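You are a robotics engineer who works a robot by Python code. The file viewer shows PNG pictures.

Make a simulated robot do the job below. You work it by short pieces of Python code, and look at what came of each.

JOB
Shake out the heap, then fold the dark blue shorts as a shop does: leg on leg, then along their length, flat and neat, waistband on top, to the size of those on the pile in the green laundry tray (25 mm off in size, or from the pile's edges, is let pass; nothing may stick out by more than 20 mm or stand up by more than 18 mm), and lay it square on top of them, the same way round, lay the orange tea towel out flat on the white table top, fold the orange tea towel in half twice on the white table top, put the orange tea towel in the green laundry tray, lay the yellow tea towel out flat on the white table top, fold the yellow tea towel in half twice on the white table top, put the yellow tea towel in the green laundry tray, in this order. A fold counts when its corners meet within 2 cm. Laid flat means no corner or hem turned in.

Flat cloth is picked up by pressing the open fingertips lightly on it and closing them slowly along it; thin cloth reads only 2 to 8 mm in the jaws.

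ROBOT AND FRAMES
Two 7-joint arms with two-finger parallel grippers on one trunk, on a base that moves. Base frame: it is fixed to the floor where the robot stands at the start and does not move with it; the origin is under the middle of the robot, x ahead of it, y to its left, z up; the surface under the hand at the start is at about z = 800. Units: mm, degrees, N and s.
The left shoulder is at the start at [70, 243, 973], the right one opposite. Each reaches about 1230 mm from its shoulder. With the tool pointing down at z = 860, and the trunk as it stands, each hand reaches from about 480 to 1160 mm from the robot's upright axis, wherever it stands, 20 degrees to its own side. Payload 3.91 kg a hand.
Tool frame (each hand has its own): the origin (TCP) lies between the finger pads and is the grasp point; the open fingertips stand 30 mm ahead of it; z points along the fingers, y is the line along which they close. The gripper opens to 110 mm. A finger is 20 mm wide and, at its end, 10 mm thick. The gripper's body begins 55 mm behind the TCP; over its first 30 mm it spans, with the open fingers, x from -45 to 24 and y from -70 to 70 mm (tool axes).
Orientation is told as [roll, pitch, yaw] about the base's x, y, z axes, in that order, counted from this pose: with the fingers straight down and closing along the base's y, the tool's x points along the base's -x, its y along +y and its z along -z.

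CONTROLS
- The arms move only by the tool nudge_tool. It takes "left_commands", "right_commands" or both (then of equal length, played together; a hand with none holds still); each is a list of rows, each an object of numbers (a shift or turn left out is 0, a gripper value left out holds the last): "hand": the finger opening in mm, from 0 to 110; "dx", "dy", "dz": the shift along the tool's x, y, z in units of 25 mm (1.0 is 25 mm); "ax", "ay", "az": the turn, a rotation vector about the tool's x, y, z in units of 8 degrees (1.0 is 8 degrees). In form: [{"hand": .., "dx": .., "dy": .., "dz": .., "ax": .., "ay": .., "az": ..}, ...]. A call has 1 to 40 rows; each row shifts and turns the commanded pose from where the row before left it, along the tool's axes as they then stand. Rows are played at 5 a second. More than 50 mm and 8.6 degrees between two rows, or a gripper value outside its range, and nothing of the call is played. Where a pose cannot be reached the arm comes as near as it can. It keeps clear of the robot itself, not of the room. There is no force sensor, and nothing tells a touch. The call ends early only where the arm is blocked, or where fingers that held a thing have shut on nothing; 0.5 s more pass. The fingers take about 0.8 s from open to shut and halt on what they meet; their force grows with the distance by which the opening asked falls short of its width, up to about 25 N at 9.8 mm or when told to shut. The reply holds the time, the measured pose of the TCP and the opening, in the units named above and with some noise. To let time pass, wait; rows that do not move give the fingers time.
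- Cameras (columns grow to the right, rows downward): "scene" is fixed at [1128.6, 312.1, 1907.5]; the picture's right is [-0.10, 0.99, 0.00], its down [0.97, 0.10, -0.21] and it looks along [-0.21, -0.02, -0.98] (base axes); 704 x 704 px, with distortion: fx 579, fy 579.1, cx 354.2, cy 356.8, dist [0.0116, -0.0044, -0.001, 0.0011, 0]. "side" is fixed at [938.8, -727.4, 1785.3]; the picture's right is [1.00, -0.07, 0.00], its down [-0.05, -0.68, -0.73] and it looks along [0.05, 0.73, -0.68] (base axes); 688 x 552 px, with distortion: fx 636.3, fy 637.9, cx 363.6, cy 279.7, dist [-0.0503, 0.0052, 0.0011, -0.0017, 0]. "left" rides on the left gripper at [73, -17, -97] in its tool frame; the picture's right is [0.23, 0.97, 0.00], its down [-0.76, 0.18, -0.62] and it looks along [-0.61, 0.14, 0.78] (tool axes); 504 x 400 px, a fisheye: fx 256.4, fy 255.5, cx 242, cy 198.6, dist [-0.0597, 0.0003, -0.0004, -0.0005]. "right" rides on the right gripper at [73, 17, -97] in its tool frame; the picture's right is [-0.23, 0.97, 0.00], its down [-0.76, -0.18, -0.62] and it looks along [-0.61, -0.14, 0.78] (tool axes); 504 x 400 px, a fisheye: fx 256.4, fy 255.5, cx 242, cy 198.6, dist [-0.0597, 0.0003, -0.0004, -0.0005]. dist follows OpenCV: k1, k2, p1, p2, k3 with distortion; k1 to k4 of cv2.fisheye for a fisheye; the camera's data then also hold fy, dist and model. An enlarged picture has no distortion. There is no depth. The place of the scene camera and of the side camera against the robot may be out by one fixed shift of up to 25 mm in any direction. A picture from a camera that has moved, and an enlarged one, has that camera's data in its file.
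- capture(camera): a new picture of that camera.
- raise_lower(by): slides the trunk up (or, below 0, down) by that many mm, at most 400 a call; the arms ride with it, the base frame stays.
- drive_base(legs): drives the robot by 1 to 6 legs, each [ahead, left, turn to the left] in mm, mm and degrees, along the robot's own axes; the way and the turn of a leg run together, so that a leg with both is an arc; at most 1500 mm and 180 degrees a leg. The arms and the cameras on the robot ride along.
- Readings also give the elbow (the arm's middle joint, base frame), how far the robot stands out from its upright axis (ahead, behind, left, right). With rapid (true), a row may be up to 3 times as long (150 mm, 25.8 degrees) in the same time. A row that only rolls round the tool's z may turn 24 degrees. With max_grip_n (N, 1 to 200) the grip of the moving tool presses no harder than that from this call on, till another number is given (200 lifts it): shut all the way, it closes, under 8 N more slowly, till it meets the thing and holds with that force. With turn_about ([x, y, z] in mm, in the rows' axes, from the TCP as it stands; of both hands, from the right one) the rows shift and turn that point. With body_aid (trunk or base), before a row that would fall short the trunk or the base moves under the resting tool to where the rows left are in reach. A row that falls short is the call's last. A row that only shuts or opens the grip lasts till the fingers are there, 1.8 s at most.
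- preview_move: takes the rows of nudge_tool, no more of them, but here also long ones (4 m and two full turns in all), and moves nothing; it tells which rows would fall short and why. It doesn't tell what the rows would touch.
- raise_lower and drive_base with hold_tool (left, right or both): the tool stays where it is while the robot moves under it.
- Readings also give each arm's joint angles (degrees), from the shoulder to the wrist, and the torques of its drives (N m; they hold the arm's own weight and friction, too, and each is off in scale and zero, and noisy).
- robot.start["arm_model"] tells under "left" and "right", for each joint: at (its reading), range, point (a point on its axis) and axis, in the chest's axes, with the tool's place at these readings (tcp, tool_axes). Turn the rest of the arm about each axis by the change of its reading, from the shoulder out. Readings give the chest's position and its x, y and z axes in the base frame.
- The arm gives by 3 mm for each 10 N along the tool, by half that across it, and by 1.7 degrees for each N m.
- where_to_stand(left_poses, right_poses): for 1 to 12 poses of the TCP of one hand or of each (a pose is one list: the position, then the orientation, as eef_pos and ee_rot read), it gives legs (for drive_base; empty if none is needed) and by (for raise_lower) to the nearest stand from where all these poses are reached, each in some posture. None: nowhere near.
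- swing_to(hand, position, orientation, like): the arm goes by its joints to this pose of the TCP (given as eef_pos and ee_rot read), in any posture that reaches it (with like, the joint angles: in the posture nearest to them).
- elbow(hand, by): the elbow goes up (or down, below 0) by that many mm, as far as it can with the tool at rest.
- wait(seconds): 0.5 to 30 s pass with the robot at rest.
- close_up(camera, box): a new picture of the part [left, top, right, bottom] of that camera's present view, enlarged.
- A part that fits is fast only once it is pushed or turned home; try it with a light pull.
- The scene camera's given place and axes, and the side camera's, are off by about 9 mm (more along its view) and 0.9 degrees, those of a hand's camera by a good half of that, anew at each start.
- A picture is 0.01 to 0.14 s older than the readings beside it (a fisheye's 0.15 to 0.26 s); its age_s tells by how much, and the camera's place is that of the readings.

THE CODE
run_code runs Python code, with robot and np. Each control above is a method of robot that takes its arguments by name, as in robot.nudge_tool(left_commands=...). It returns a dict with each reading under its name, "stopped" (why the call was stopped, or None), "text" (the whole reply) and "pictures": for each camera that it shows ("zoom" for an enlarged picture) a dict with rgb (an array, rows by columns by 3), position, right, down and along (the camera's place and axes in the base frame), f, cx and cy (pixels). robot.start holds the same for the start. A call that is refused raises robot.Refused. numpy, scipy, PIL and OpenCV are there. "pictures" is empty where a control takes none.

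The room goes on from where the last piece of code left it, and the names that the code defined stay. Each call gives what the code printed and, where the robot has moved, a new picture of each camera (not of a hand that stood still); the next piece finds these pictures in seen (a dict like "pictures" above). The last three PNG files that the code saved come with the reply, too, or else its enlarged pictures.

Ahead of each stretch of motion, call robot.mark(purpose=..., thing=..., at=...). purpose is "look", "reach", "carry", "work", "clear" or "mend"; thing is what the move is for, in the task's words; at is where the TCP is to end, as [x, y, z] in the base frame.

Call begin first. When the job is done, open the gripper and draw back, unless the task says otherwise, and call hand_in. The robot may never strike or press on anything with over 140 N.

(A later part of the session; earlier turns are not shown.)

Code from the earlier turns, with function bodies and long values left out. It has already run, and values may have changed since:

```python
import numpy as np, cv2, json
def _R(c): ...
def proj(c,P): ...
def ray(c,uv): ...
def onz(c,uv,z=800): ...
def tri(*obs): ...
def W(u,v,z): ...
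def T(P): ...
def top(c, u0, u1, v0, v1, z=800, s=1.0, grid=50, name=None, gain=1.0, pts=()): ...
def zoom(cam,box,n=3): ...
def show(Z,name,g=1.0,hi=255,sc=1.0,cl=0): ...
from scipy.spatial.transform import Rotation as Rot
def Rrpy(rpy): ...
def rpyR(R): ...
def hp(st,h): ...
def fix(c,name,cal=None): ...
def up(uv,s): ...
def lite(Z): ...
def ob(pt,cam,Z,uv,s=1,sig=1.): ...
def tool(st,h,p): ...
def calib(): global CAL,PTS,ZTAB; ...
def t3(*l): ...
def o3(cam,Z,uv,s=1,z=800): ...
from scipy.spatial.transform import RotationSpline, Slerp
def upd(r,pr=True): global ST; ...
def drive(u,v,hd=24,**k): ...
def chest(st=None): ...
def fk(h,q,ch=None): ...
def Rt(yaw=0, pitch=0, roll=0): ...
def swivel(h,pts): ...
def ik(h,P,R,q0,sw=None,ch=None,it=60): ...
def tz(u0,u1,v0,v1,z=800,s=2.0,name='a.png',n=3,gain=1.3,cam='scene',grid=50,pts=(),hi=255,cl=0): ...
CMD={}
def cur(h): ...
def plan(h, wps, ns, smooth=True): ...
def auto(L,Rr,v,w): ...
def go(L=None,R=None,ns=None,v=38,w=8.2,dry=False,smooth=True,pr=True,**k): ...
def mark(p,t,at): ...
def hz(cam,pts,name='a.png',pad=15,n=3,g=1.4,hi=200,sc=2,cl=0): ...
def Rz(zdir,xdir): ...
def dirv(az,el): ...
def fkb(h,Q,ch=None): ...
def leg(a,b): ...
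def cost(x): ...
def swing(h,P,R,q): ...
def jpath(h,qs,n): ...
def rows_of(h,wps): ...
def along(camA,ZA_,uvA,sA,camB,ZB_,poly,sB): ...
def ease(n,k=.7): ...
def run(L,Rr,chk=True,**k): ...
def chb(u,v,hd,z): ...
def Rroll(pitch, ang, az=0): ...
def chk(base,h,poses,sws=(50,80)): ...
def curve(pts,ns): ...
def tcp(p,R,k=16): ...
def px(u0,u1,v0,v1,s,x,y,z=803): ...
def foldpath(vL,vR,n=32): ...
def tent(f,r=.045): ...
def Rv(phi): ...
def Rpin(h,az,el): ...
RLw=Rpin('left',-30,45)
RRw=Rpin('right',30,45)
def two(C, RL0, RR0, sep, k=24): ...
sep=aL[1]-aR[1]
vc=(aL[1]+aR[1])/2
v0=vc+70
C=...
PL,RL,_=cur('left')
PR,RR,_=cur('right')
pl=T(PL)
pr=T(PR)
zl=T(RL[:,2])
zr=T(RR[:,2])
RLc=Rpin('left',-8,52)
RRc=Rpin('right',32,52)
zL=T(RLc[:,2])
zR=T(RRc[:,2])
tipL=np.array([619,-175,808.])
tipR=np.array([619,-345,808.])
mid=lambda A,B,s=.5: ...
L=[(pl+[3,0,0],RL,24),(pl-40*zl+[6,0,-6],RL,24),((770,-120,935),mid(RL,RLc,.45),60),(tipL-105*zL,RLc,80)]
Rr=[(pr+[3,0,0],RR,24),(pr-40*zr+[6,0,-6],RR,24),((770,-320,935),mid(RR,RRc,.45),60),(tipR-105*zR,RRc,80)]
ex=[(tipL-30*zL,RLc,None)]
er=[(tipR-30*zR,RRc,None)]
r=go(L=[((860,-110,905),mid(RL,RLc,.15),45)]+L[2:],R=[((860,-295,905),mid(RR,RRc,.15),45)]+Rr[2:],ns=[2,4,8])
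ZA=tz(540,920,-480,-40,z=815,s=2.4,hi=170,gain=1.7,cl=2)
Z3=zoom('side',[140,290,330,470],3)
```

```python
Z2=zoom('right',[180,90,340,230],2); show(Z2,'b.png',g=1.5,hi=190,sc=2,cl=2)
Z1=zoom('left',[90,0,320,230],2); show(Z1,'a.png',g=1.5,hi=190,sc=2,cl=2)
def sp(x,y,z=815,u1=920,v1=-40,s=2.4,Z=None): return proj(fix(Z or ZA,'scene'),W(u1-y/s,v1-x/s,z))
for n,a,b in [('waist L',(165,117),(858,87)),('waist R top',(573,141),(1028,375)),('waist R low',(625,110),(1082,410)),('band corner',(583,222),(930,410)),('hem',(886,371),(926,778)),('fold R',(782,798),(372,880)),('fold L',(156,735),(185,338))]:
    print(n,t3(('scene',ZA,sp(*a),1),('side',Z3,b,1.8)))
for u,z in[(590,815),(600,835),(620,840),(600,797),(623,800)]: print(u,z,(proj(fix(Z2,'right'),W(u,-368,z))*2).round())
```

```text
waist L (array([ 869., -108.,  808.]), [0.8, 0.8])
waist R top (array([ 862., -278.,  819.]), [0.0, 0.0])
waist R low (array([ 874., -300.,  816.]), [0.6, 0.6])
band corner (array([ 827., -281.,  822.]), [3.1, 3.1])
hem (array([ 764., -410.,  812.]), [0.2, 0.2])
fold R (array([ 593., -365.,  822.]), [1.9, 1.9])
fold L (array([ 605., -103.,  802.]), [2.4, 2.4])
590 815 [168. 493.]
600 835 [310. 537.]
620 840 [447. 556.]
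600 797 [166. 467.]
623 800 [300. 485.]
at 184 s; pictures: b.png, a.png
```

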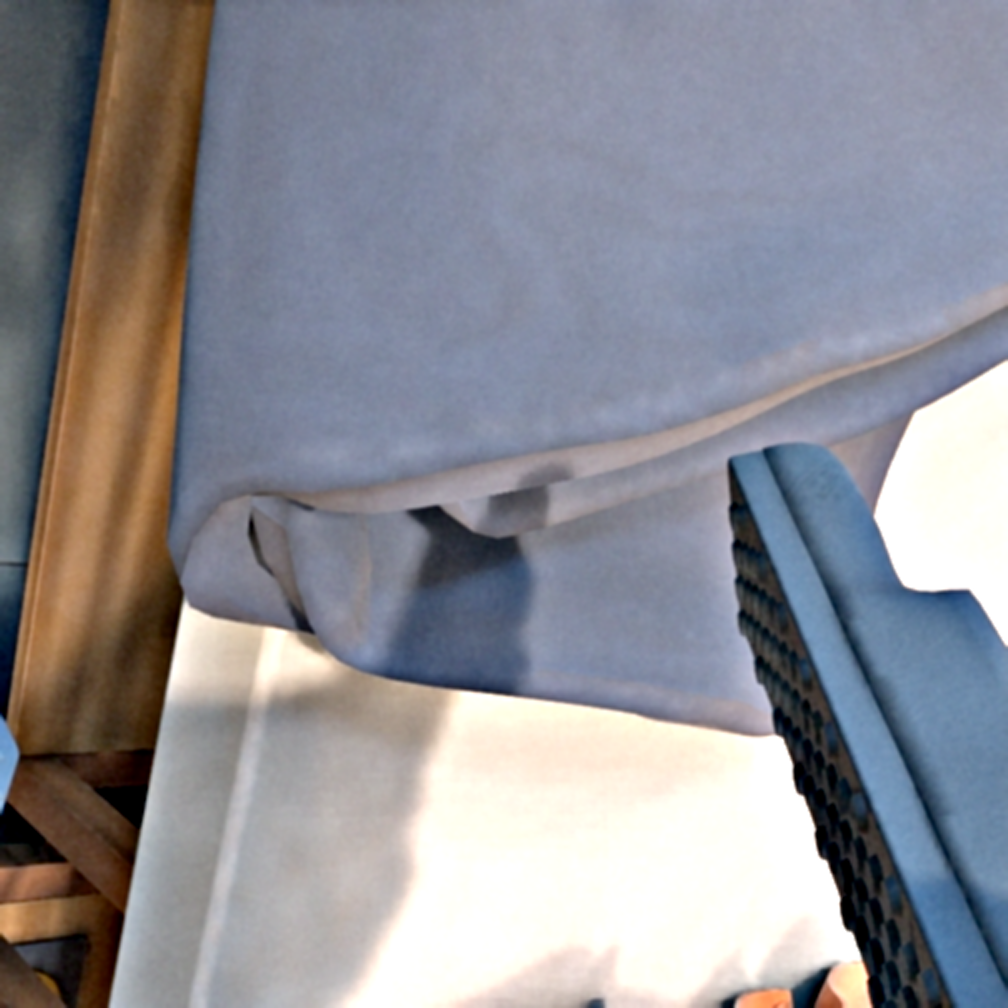

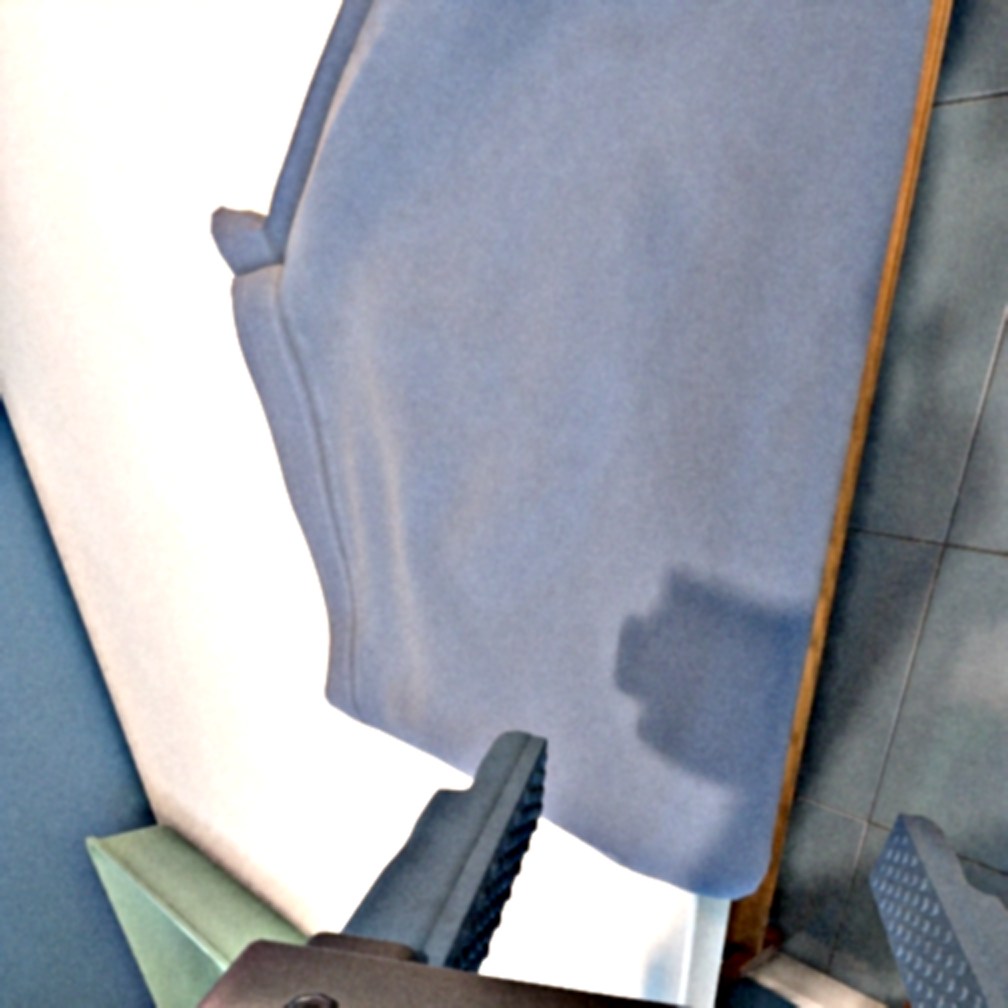

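```python
def grasp_wps(R,v0,us=(600,612.5,618),zs=(817.5,807,807),gs=(86,55,8)):
    n=T(R[:,1]); n=n*np.sign(n[2]); z=T(R[:,2]); w=[]
    for u,zz,g in zip(us,zs,gs): w.append((np.array([u,v0-n[1]*max(0,g/2-6),zz])-30*z,R,g))
    return w+[(None,None,0),(None,None,0)]
L=grasp_wps(RLc,-172); Rr=grasp_wps(RRc,-338,us=(603,613,618))
mark('reach','dark blue shorts',Rr[2][0])
r=go(L=L,R=Rr,ns=[4,4,5,1,1])
Z2=zoom('right',[120,40,400,260],1); show(Z2,'b.png',g=1.5,hi=190,sc=2,cl=2)
ZA=tz(540,920,-480,-40,z=815,s=2.4,hi=170,gain=1.7,cl=2,n=2)
```

```text
left [ 600.  -169.6  832.5] rpy(table) [-38.3   0.   82.3] gap 8.9 q [ 106   40 -126  135 -143   67   14] elb [ 465.  291. 1215.]
right [ 603.  -346.5  831.6] rpy(table) [ 38.3  -0.2 -57.7] gap 9.6 q [  99   45 -118  133 -141   54  -13] elb [ 453. -875. 1164.]
base [ -24. -281.] 24.5 chest z 1118.5 t 188.7
at 189 s; pictures: scene, right, left, side, b.png, a.png
```

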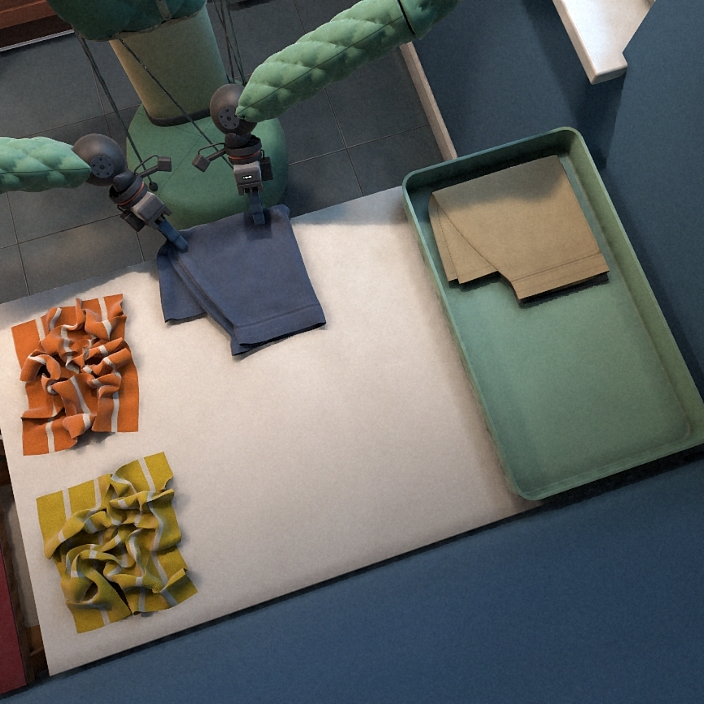

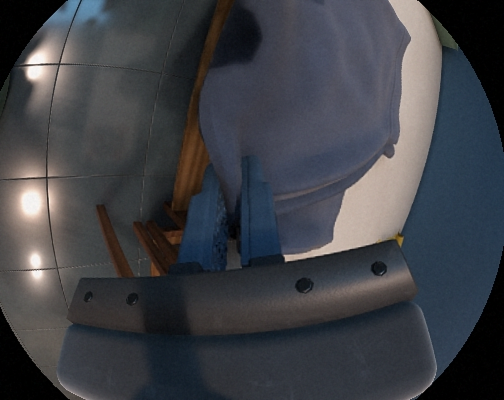

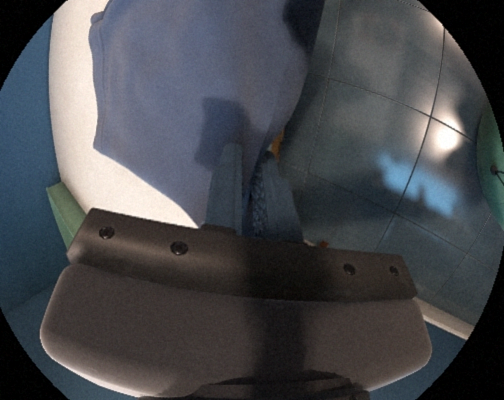

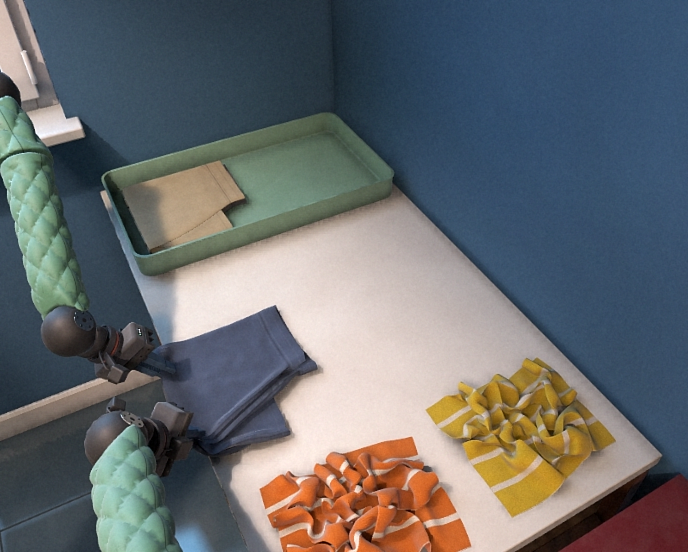

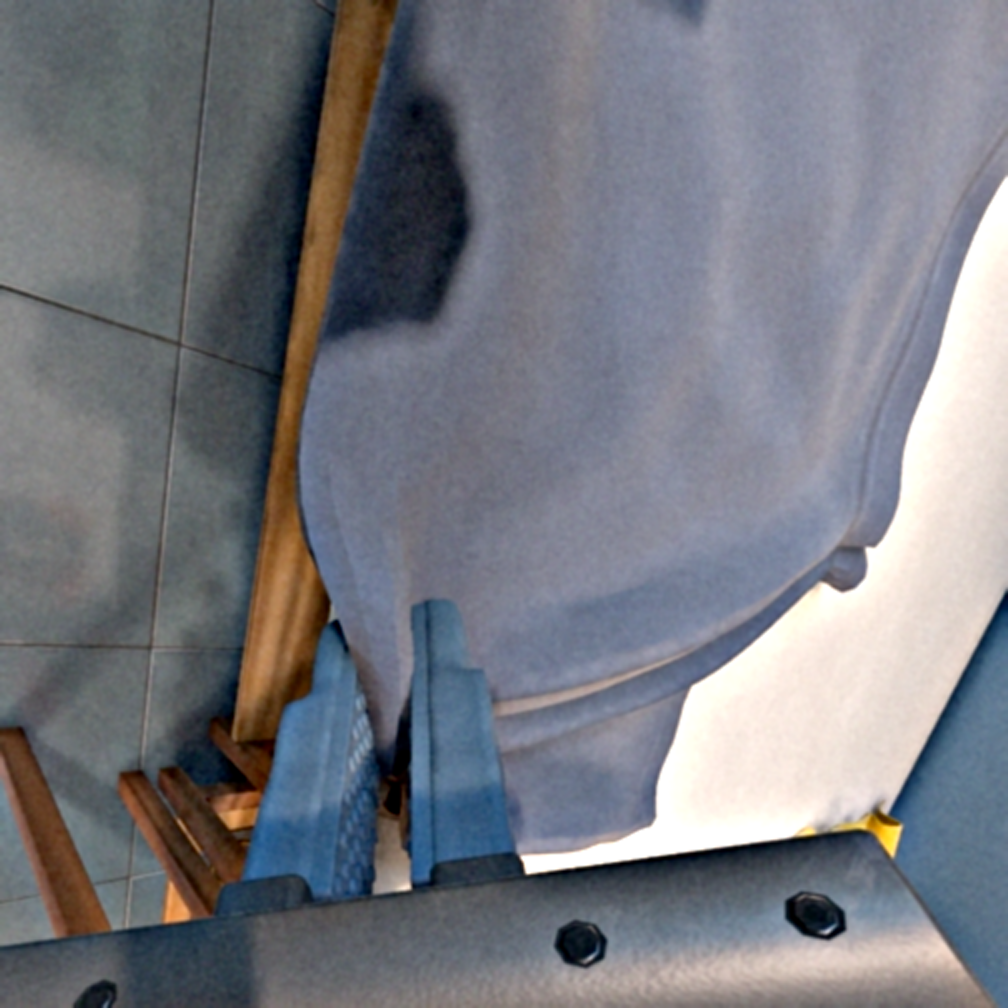

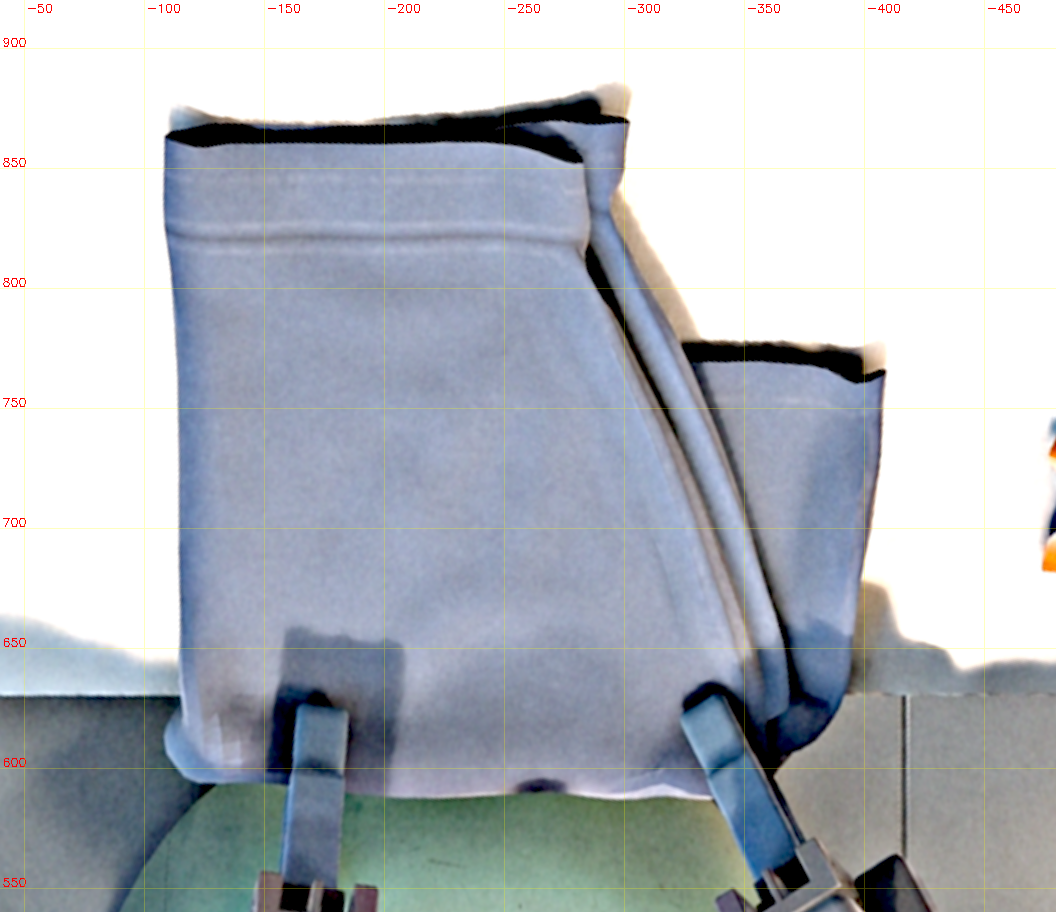

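```python
aL=T(cur('left')[0]+30*cur('left')[1][:,2]); aR=T(cur('right')[0]+30*cur('right')[1][:,2]); sep=aL[1]-aR[1]; vc=(aL[1]+aR[1])/2; print(aL,aR,vc+563)
C=[(950,vc+563,1150,28),(950,vc+563,1080,28),(820,vc+563,950,15),(697,vc+563,841,0)]
L,Rr=two(C,RLc,RRc,sep,30)
for base in [(70,-370,25,1250),(110,-390,28,1250)]:
    print(base); chk(base,'left',[l[:2] for l in L],(60,90)); chk(base,'right',[l[:2] for l in Rr[::3]],(70,))
print('wrist',T(W(*L[-1][0])-190*L[-1][1][:,2]))
```

```text
[ 618. -172.  807.] [ 618. -338.  807.] 308.0
(70, -370, 25, 1250)
   left 60 ([101, 15, -122, 22, -51, 83, -118], np.float64(0.0), [458, 200, 1342])
   left 60 ([99, 17, -122, 26, -52, 78, -117], np.float64(0.0), [452, 215, 1315])
   left 60 ([104, 41, -128, 72, -61, 45, -104], np.float64(0.0), [272, 358, 1335])
   left 60 ([100, 56, -133, 90, -77, 18, -98], np.float64(0.0), [143, 409, 1287])
   left 90 ([96, 17, -91, 22, -81, 89, -116], np.float64(0.0), [457, 209, 1311])
   left 90 ([92, 19, -90, 26, -82, 85, -114], np.float64(0.0), [448, 226, 1275])
   left 90 ([82, 46, -88, 72, -89, 62, -98], np.float64(0.0), [238, 378, 1199])
   left 90 ([62, 61, -78, 90, -99, 40, -97], np.float64(0.0), [75, 405, 1125])
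   right 70 ([102, -2, -107, 41, -66, 69, -52], np.float64(0.0), [693, -288, 1356])
   right 70 ([89, -2, -116, 83, -130, 63, 8], np.float64(0.0), [701, -283, 1229])
(110, -390, 28, 1250)
   left 60 ([103, 17, -122, 30, -51, 81, -117], np.float64(0.0), [453, 213, 1359])
   left 60 ([100, 18, -122, 33, -53, 76, -116], np.float64(0.0), [449, 224, 1330])
   left 60 ([104, 41, -128, 73, -61, 45, -106], np.float64(0.0), [275, 347, 1338])
   left 60 ([100, 56, -133, 91, -72, 19, -104], np.float64(0.0), [144, 391, 1288])
   left 90 ([96, 19, -91, 30, -81, 88, -114], np.float64(0.0), [450, 227, 1311])
   left 90 ([92, 21, -90, 33, -82, 84, -113], np.float64(0.0), [443, 238, 1275])
   left 90 ([82, 46, -88, 73, -88, 62, -100], np.float64(0.0), [239, 366, 1199])
   left 90 ([62, 61, -78, 91, -97, 41, -100], np.float64(0.0), [75, 384, 1125])
   right 70 ([103, 3, -107, 50, -69, 67, -45], np.float64(0.0), [747, -313, 1369])
   right 70 ([89, -2, -116, 85, -130, 66, 11], np.float64(0.0), [737, -271, 1231])
wrist [ 562.87262196  409.85037367 1014.36236579]
at 189 s; pictures: none, as the robot has not moved
```

```python
C=curve([(618,vc,807,0),(626,vc,835,3),(700,vc,945,17),(760,vc,1030,28)],[3,6,6])
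L,Rr=two(C,RLc,RRc,sep,30)
mark('carry','dark blue shorts',(690,392,868))
r=run(L,Rr)
if r and not r['stopped']:
    r=upd(robot.raise_lower(by=130),False); CMD.clear()
    r=drive(110,-390,24+28); CMD.clear()
```

```text
left max row 26.8 2.7
right max row 26.7 2.7
left [ 755.3 -168.1 1059.3] rpy(table) [-10.2   3.8  83.1] gap 7.8 q [ 120   37 -115  105  -75   70  -34] elb [ 441.  262. 1336.]
right [ 756.6 -346.2 1058.7] rpy(table) [ 14.1  14.3 -61. ] gap 8.9 q [ 114   39 -108  104  -68   64  -57] elb [ 457. -829. 1290.]
base [ -24. -281.] 24.5 chest z 1117.6 t 192.3
left [ 751.9   69.9 1188.6] rpy(table) [-10.1   3.7 110.4] gap 7.8 q [ 120   37 -115  105  -75   70  -34] elb [ 274.  308. 1465.]
right [ 834.7  -87.7 1188.1] rpy(table) [ 14.1  14.4 -33.7] gap 8.9 q [ 114   39 -108  104  -68   64  -57] elb [ 790. -655. 1421.]
base [ 109. -390.] 51.5 chest z 1249.1 t 197.1
at 197 s; pictures: scene, right, left, side
```

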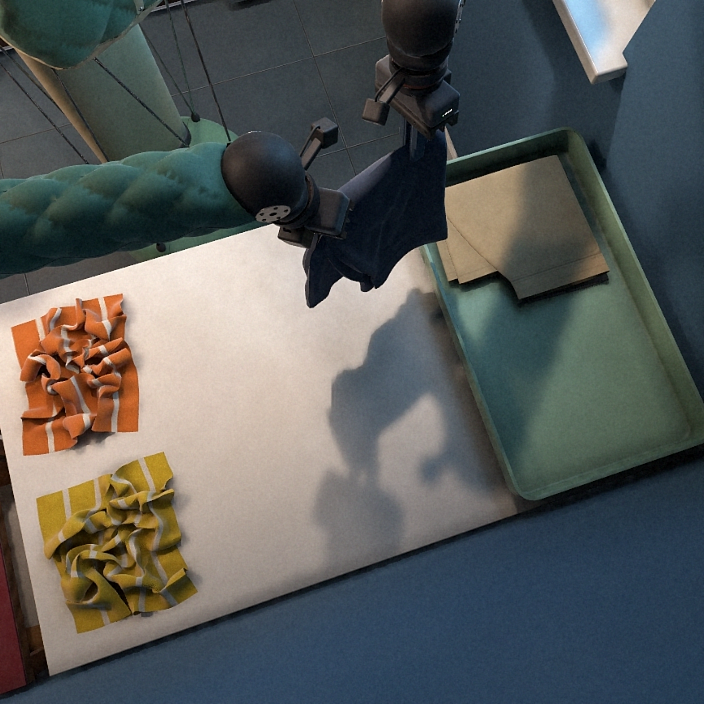

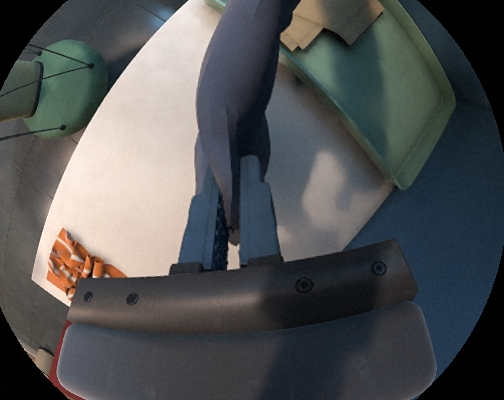

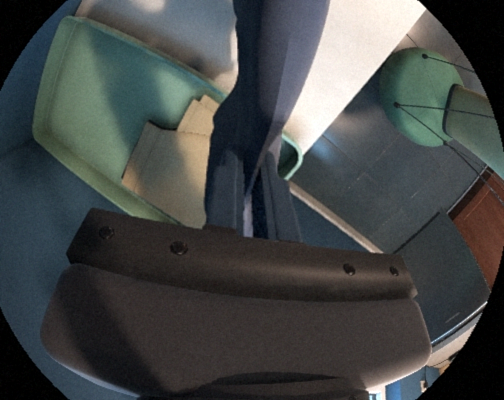

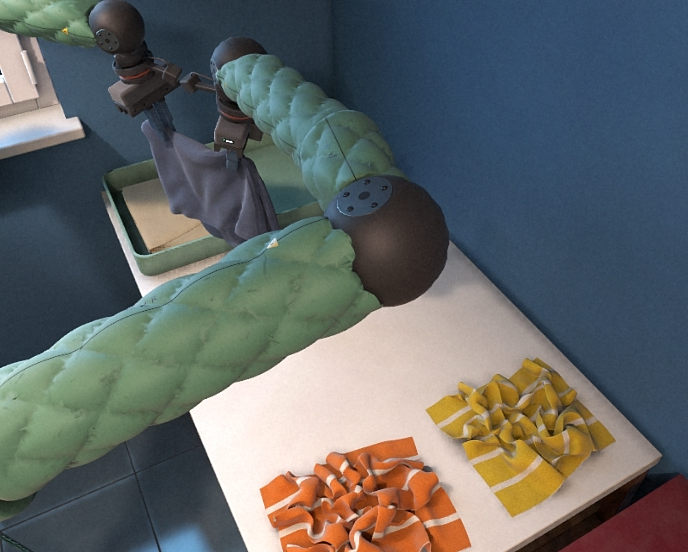

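```python
Z3=zoom('side',[110,70,310,260],1); show(Z3,'c.png',g=1.7,hi=150,sc=1.8,cl=2)
Z2=zoom('scene',[280,100,480,320],1); show(Z2,'a.png',g=2.1,hi=120,sc=1.6,cl=1.6)
```

```text
at 199 s; pictures: c.png, a.png
```

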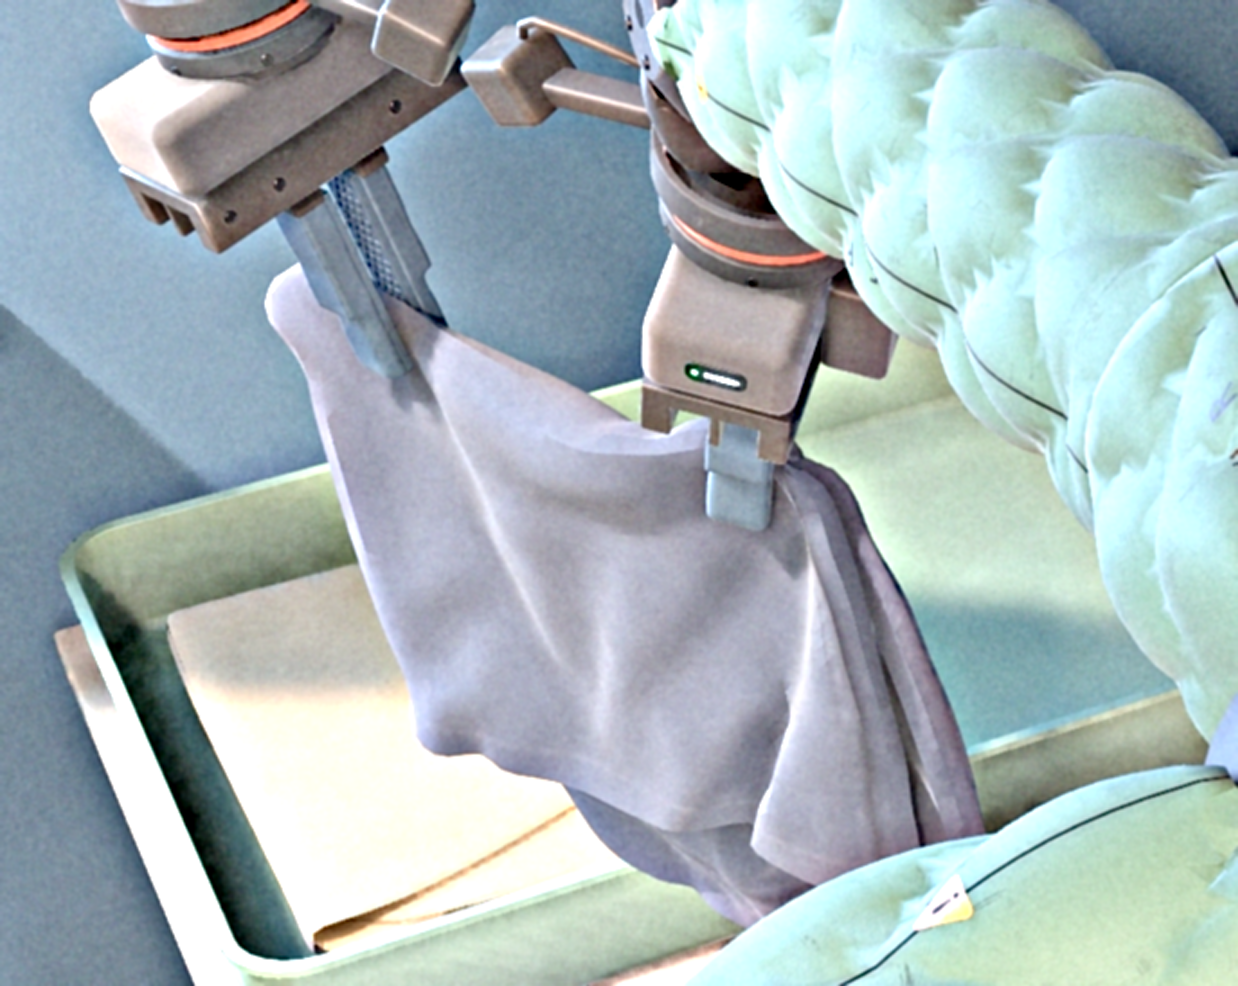

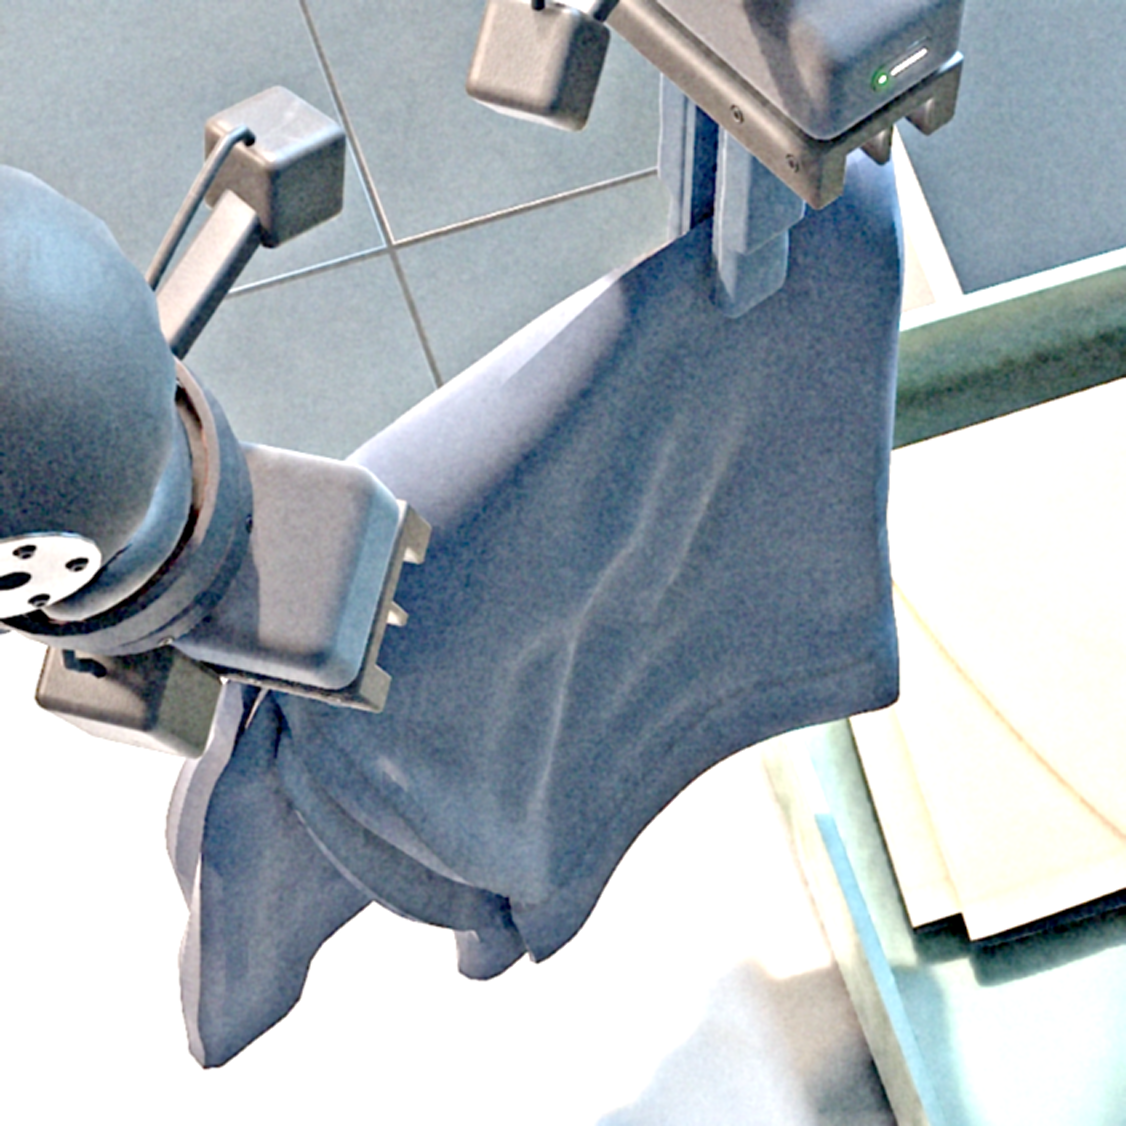

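```python
def Ry(a): return Rot.from_euler('z',a,degrees=True).as_matrix()
aL=T(cur('left')[0]+30*cur('left')[1][:,2]); aR=T(cur('right')[0]+30*cur('right')[1][:,2]); c0=(aL+aR)/2; dd=aL-aR; y0=np.degrees(np.arctan2(-dd[0],dd[1])); print(c0,y0,np.linalg.norm(dd))
c1=np.array([948,308,1100.]); L=[];Rr=[]; s0=np.linalg.norm(dd); sep=169
for s in ease(18,1.0):
    c=c0+(c1-c0)*np.array([s,s,s**4]); y=y0*(1-s); e=np.array([-np.sin(np.radians(y)),np.cos(np.radians(y)),0])*(s0+(sep-s0)*s)/2
    rl=Ry(y)@Rv(28)@RLc; rr=Ry(y)@Rv(28)@RRc; L.append((tcp(c+e,rl,30),rl,None)); Rr.append((tcp(c-e,rr,30),rr,None))
r=run(L,Rr)
Z2=zoom('scene',[420,130,680,390],1); show(Z2,'a.png',g=2.0,hi=140,sc=1.5,cl=1.5)
```

```text
[ 795.13509921   -3.819653   1159.52220797] 27.007657591773427 165.59835016120215
left max row 32.9 2.3
right max row 28.1 2.3
left [ 942.6  395.5 1128.4] rpy(table) [-10.2   3.8  83. ] gap 7.8 q [ 100   24 -107   41  -67   80 -110] elb [ 416.  258. 1331.]
right [ 945.6  213.2 1128.5] rpy(table) [ 13.8  14.3 -60.8] gap 8.9 q [ 104    5 -110   56  -69   63  -42] elb [ 755. -332. 1368.]
base [ 108. -390.] 51.5 chest z 1249.3 t 203.4
at 204 s; pictures: scene, right, left, side, a.png
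```

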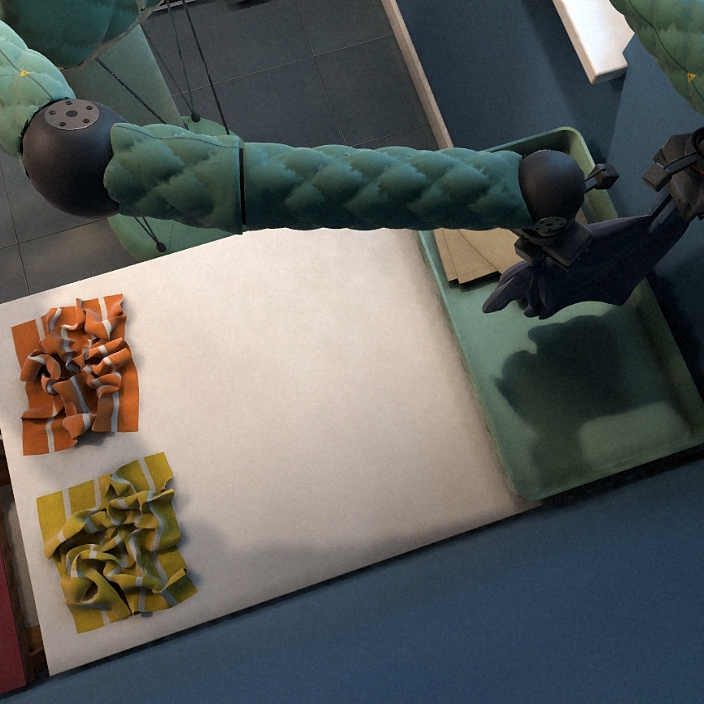

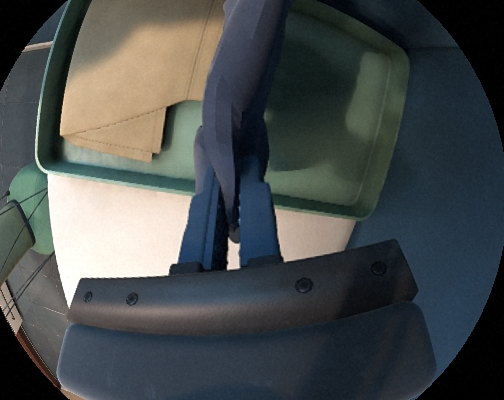

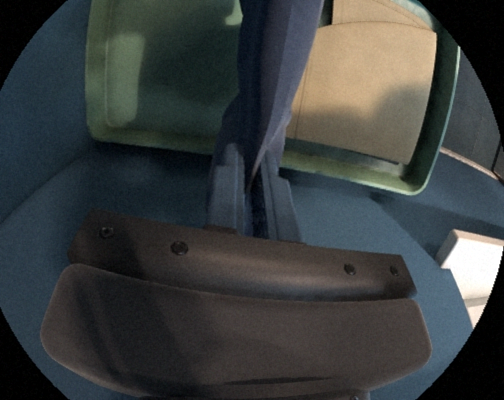

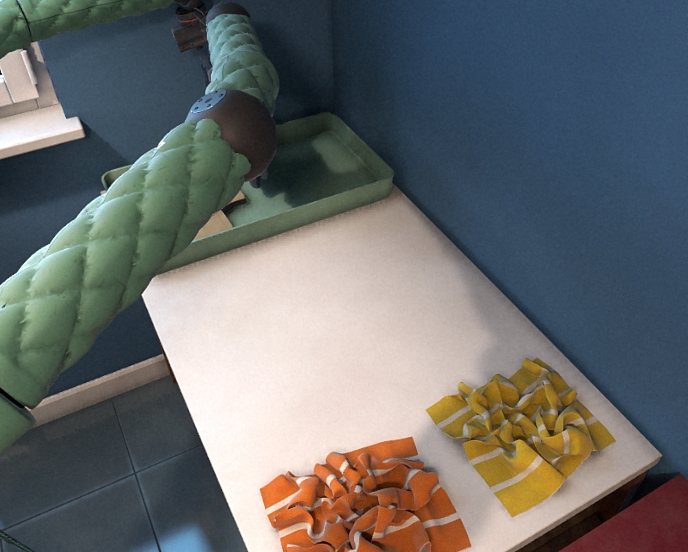

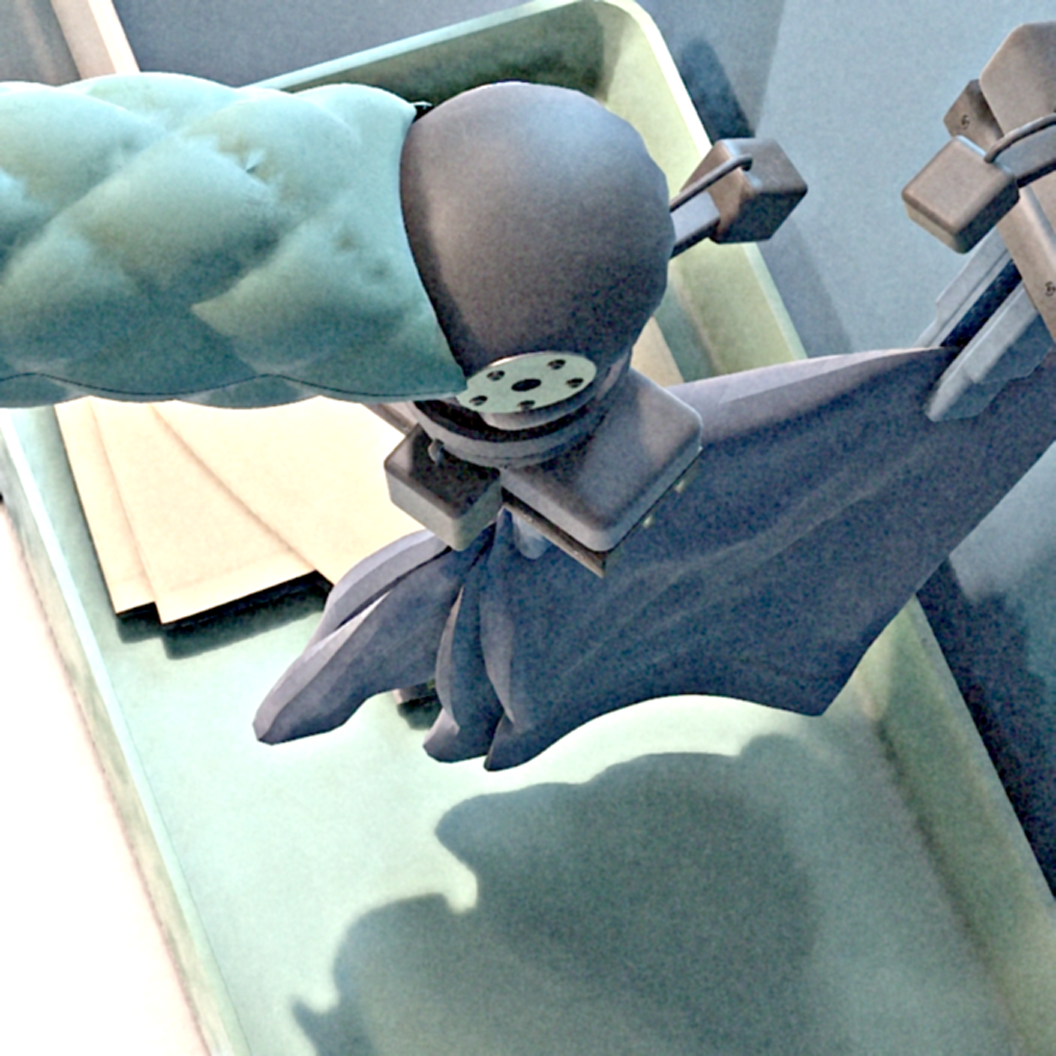

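```python
for p in[(822,714),(690,695),(487,768),(432,755)]: print(o3('scene',Z2,p,1.5,850))
print(o3('scene',Z2,(262,740),1.5,935))
C=curve([(948,308,1100,28),(920,308,1076,28),(870,308,1035,26),(822,308,985,23),(765,308,922,18),(718,308,865,14),(697,308,843,12)],[3,3,3,4,4,3])
L,Rr=two(C,RLc,RRc,sep,30)
print(robot.preview_move(left_commands=rows_of('left',L)[0],right_commands=rows_of('right',Rr)[0])['text'])
```

```text
[1016.6  438.8  850. ]
[988.7 383.  850. ]
[992.2 278.  850. ]
[978.3 255.7 850. ]
[964.5 154.7 935. ]
every row is in reach
at 204 s; pictures: scene, side
```

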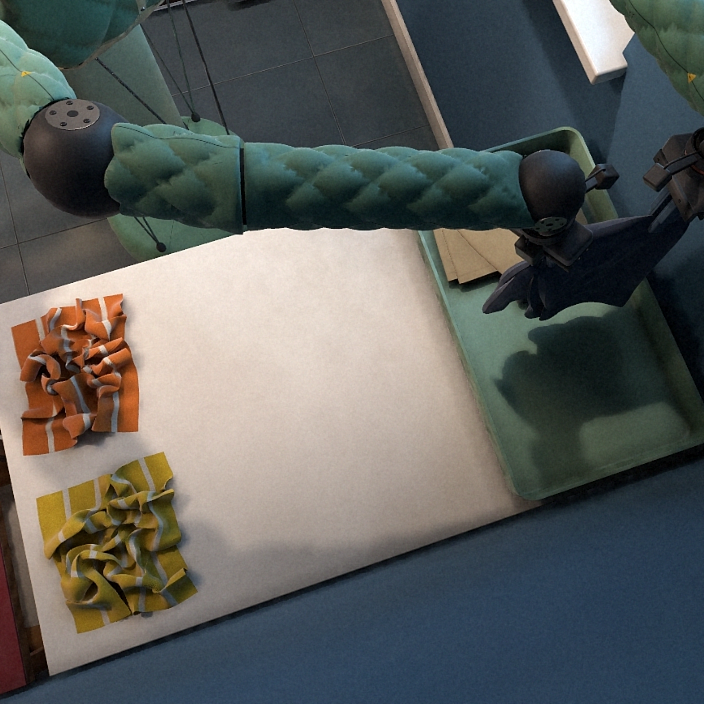

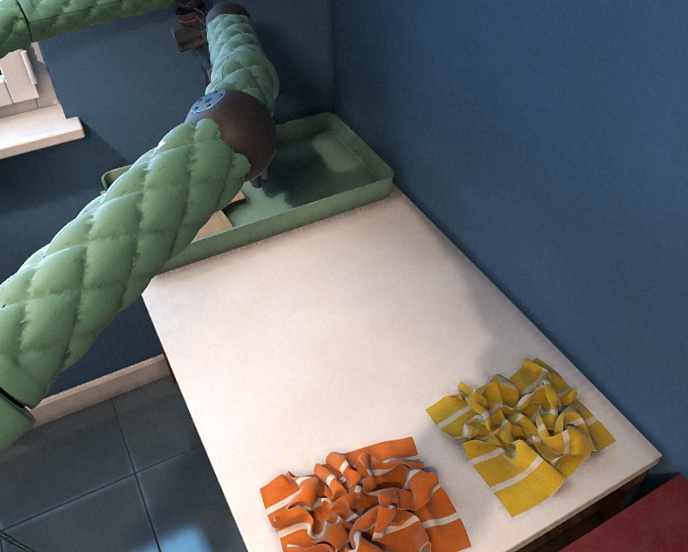

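```python
C=curve([(948,308,1100,28),(935,308,1058,28),(888,308,990,26),(822,308,932,22),(755,308,877,17),(715,308,850,13),(697,308,843,12)],[3,4,4,4,3,2])
L,Rr=two(C,RLc,RRc,sep,30)
mark('carry','dark blue shorts',L[-1][0])
r=run(L,Rr)
if r: ZA=tz(600,1010,90,540,z=845,s=2.4,hi=150,gain=1.9,cl=1.8)
```

```text
left max row 23.3 1.5
right max row 23.3 1.5
left [684.7 395.1 872.1] rpy(table) [-27.    1.8  82.2] gap 8.1 q [  92   58 -114   90  -84   40  -96] elb [ 131.  397. 1244.]
right [688.1 212.9 872.7] rpy(table) [ 28.3   6.  -58.8] gap 9.2 q [ 100   -4 -125   86 -112   50   13] elb [ 723. -262. 1321.]
base [ 108. -390.] 51.5 chest z 1249.6 t 208.5
at 209 s; pictures: scene, right, left, side, a.png
```

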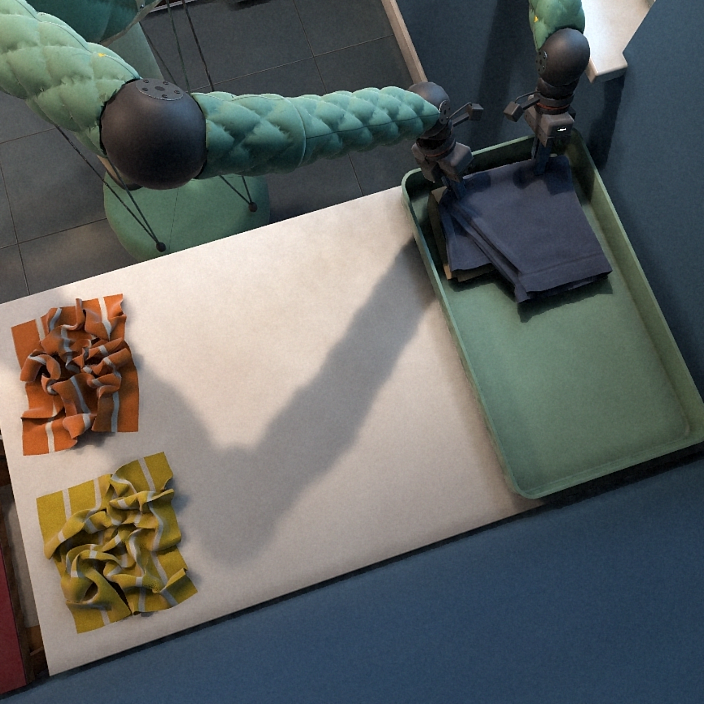

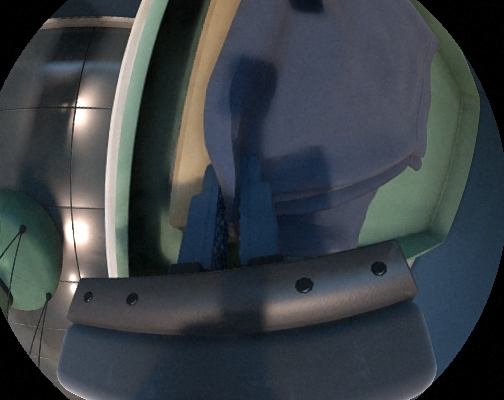

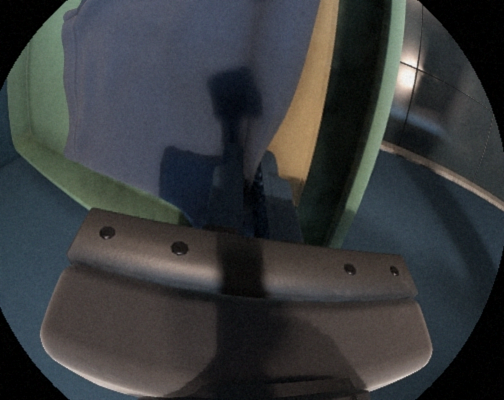

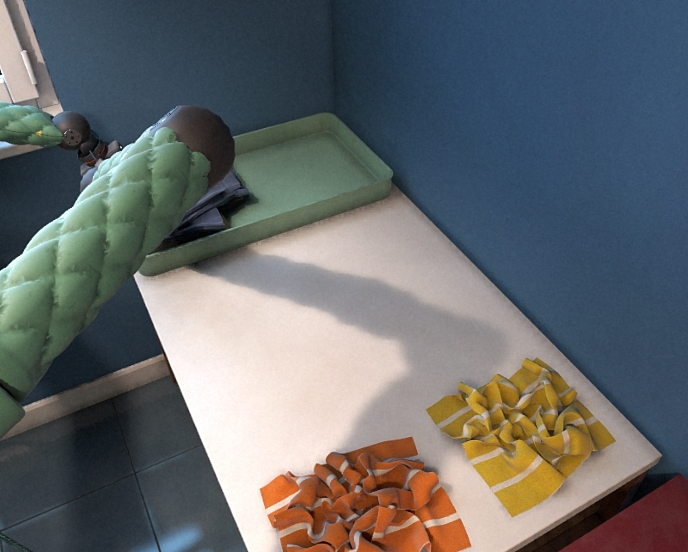

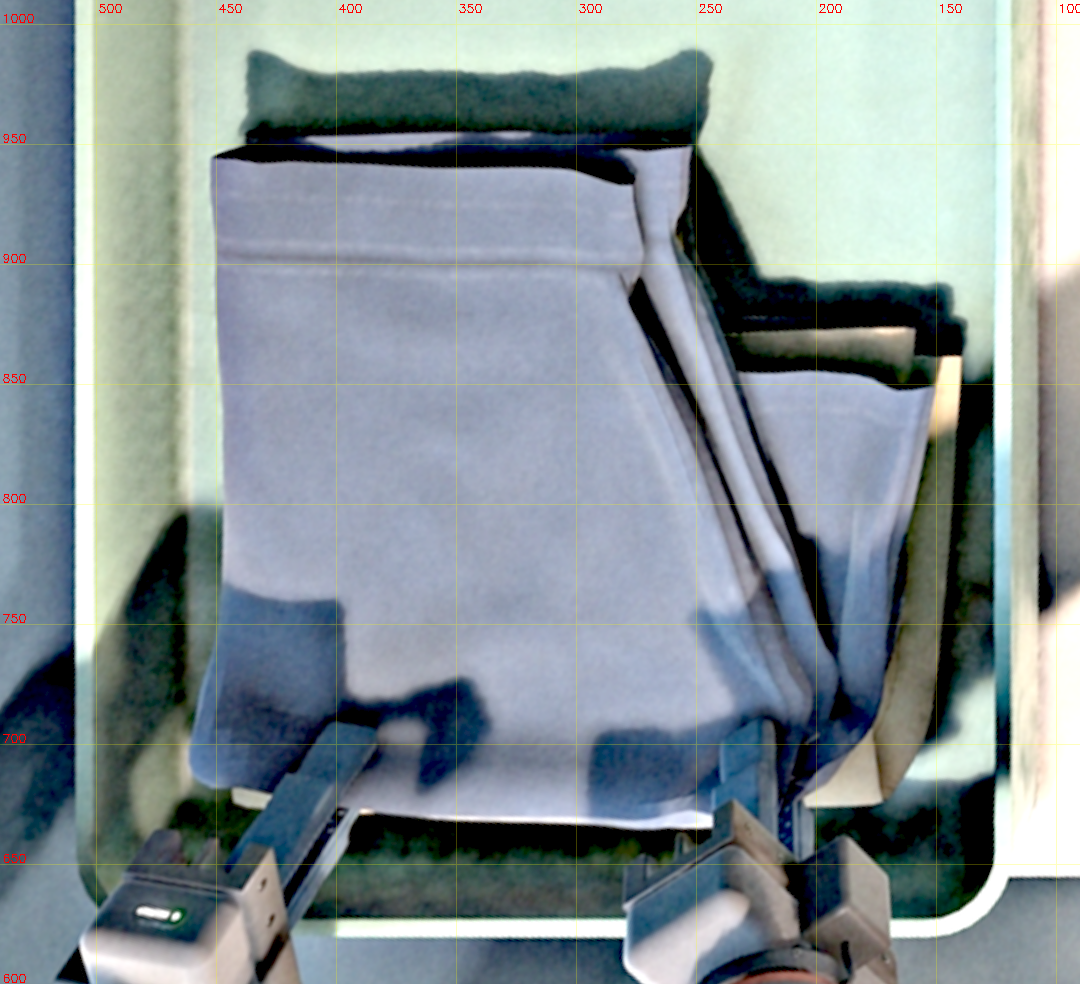

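```python
PL,RL,_=cur('left'); PR,RR,_=cur('right'); pl=T(PL); pr=T(PR)
L=[(pl+[4,0,1],RL,28),(pl+[-26,1,30],RL,30),(pl+[-50,-45,120],RL,40)]
Rr=[(pr+[4,2,1],RR,28),(pr+[-25,-10,30],RR,30),(pr+[-50,-95,120],RR,40)]
mark('clear','dark blue shorts',L[-1][0])
r=go(L=L,R=Rr,ns=[3,4,4])
ZA=tz(600,1010,90,540,z=845,s=2.4,hi=150,gain=1.9,cl=1.8)
Z2=zoom('right',[130,0,400,220],2); show(Z2,'b.png',g=1.7,hi=170,sc=2,cl=2)
```

```text
left [634.5 350.3 989.3] rpy(table) [-26.2   1.6  82.1] gap 40.7 q [ 102   65 -114  104  -88   50  -88] elb [  60.  401. 1289.]
right [637.7 118.9 989.1] rpy(table) [ 27.9   6.4 -58.7] gap 40.7 q [ 111    4 -121  106 -111   55   20] elb [ 741. -340. 1426.]
base [ 108. -390.] 51.5 chest z 1249.5 t 212.8
at 213 s; pictures: scene, right, left, side, a.png, b.png
```

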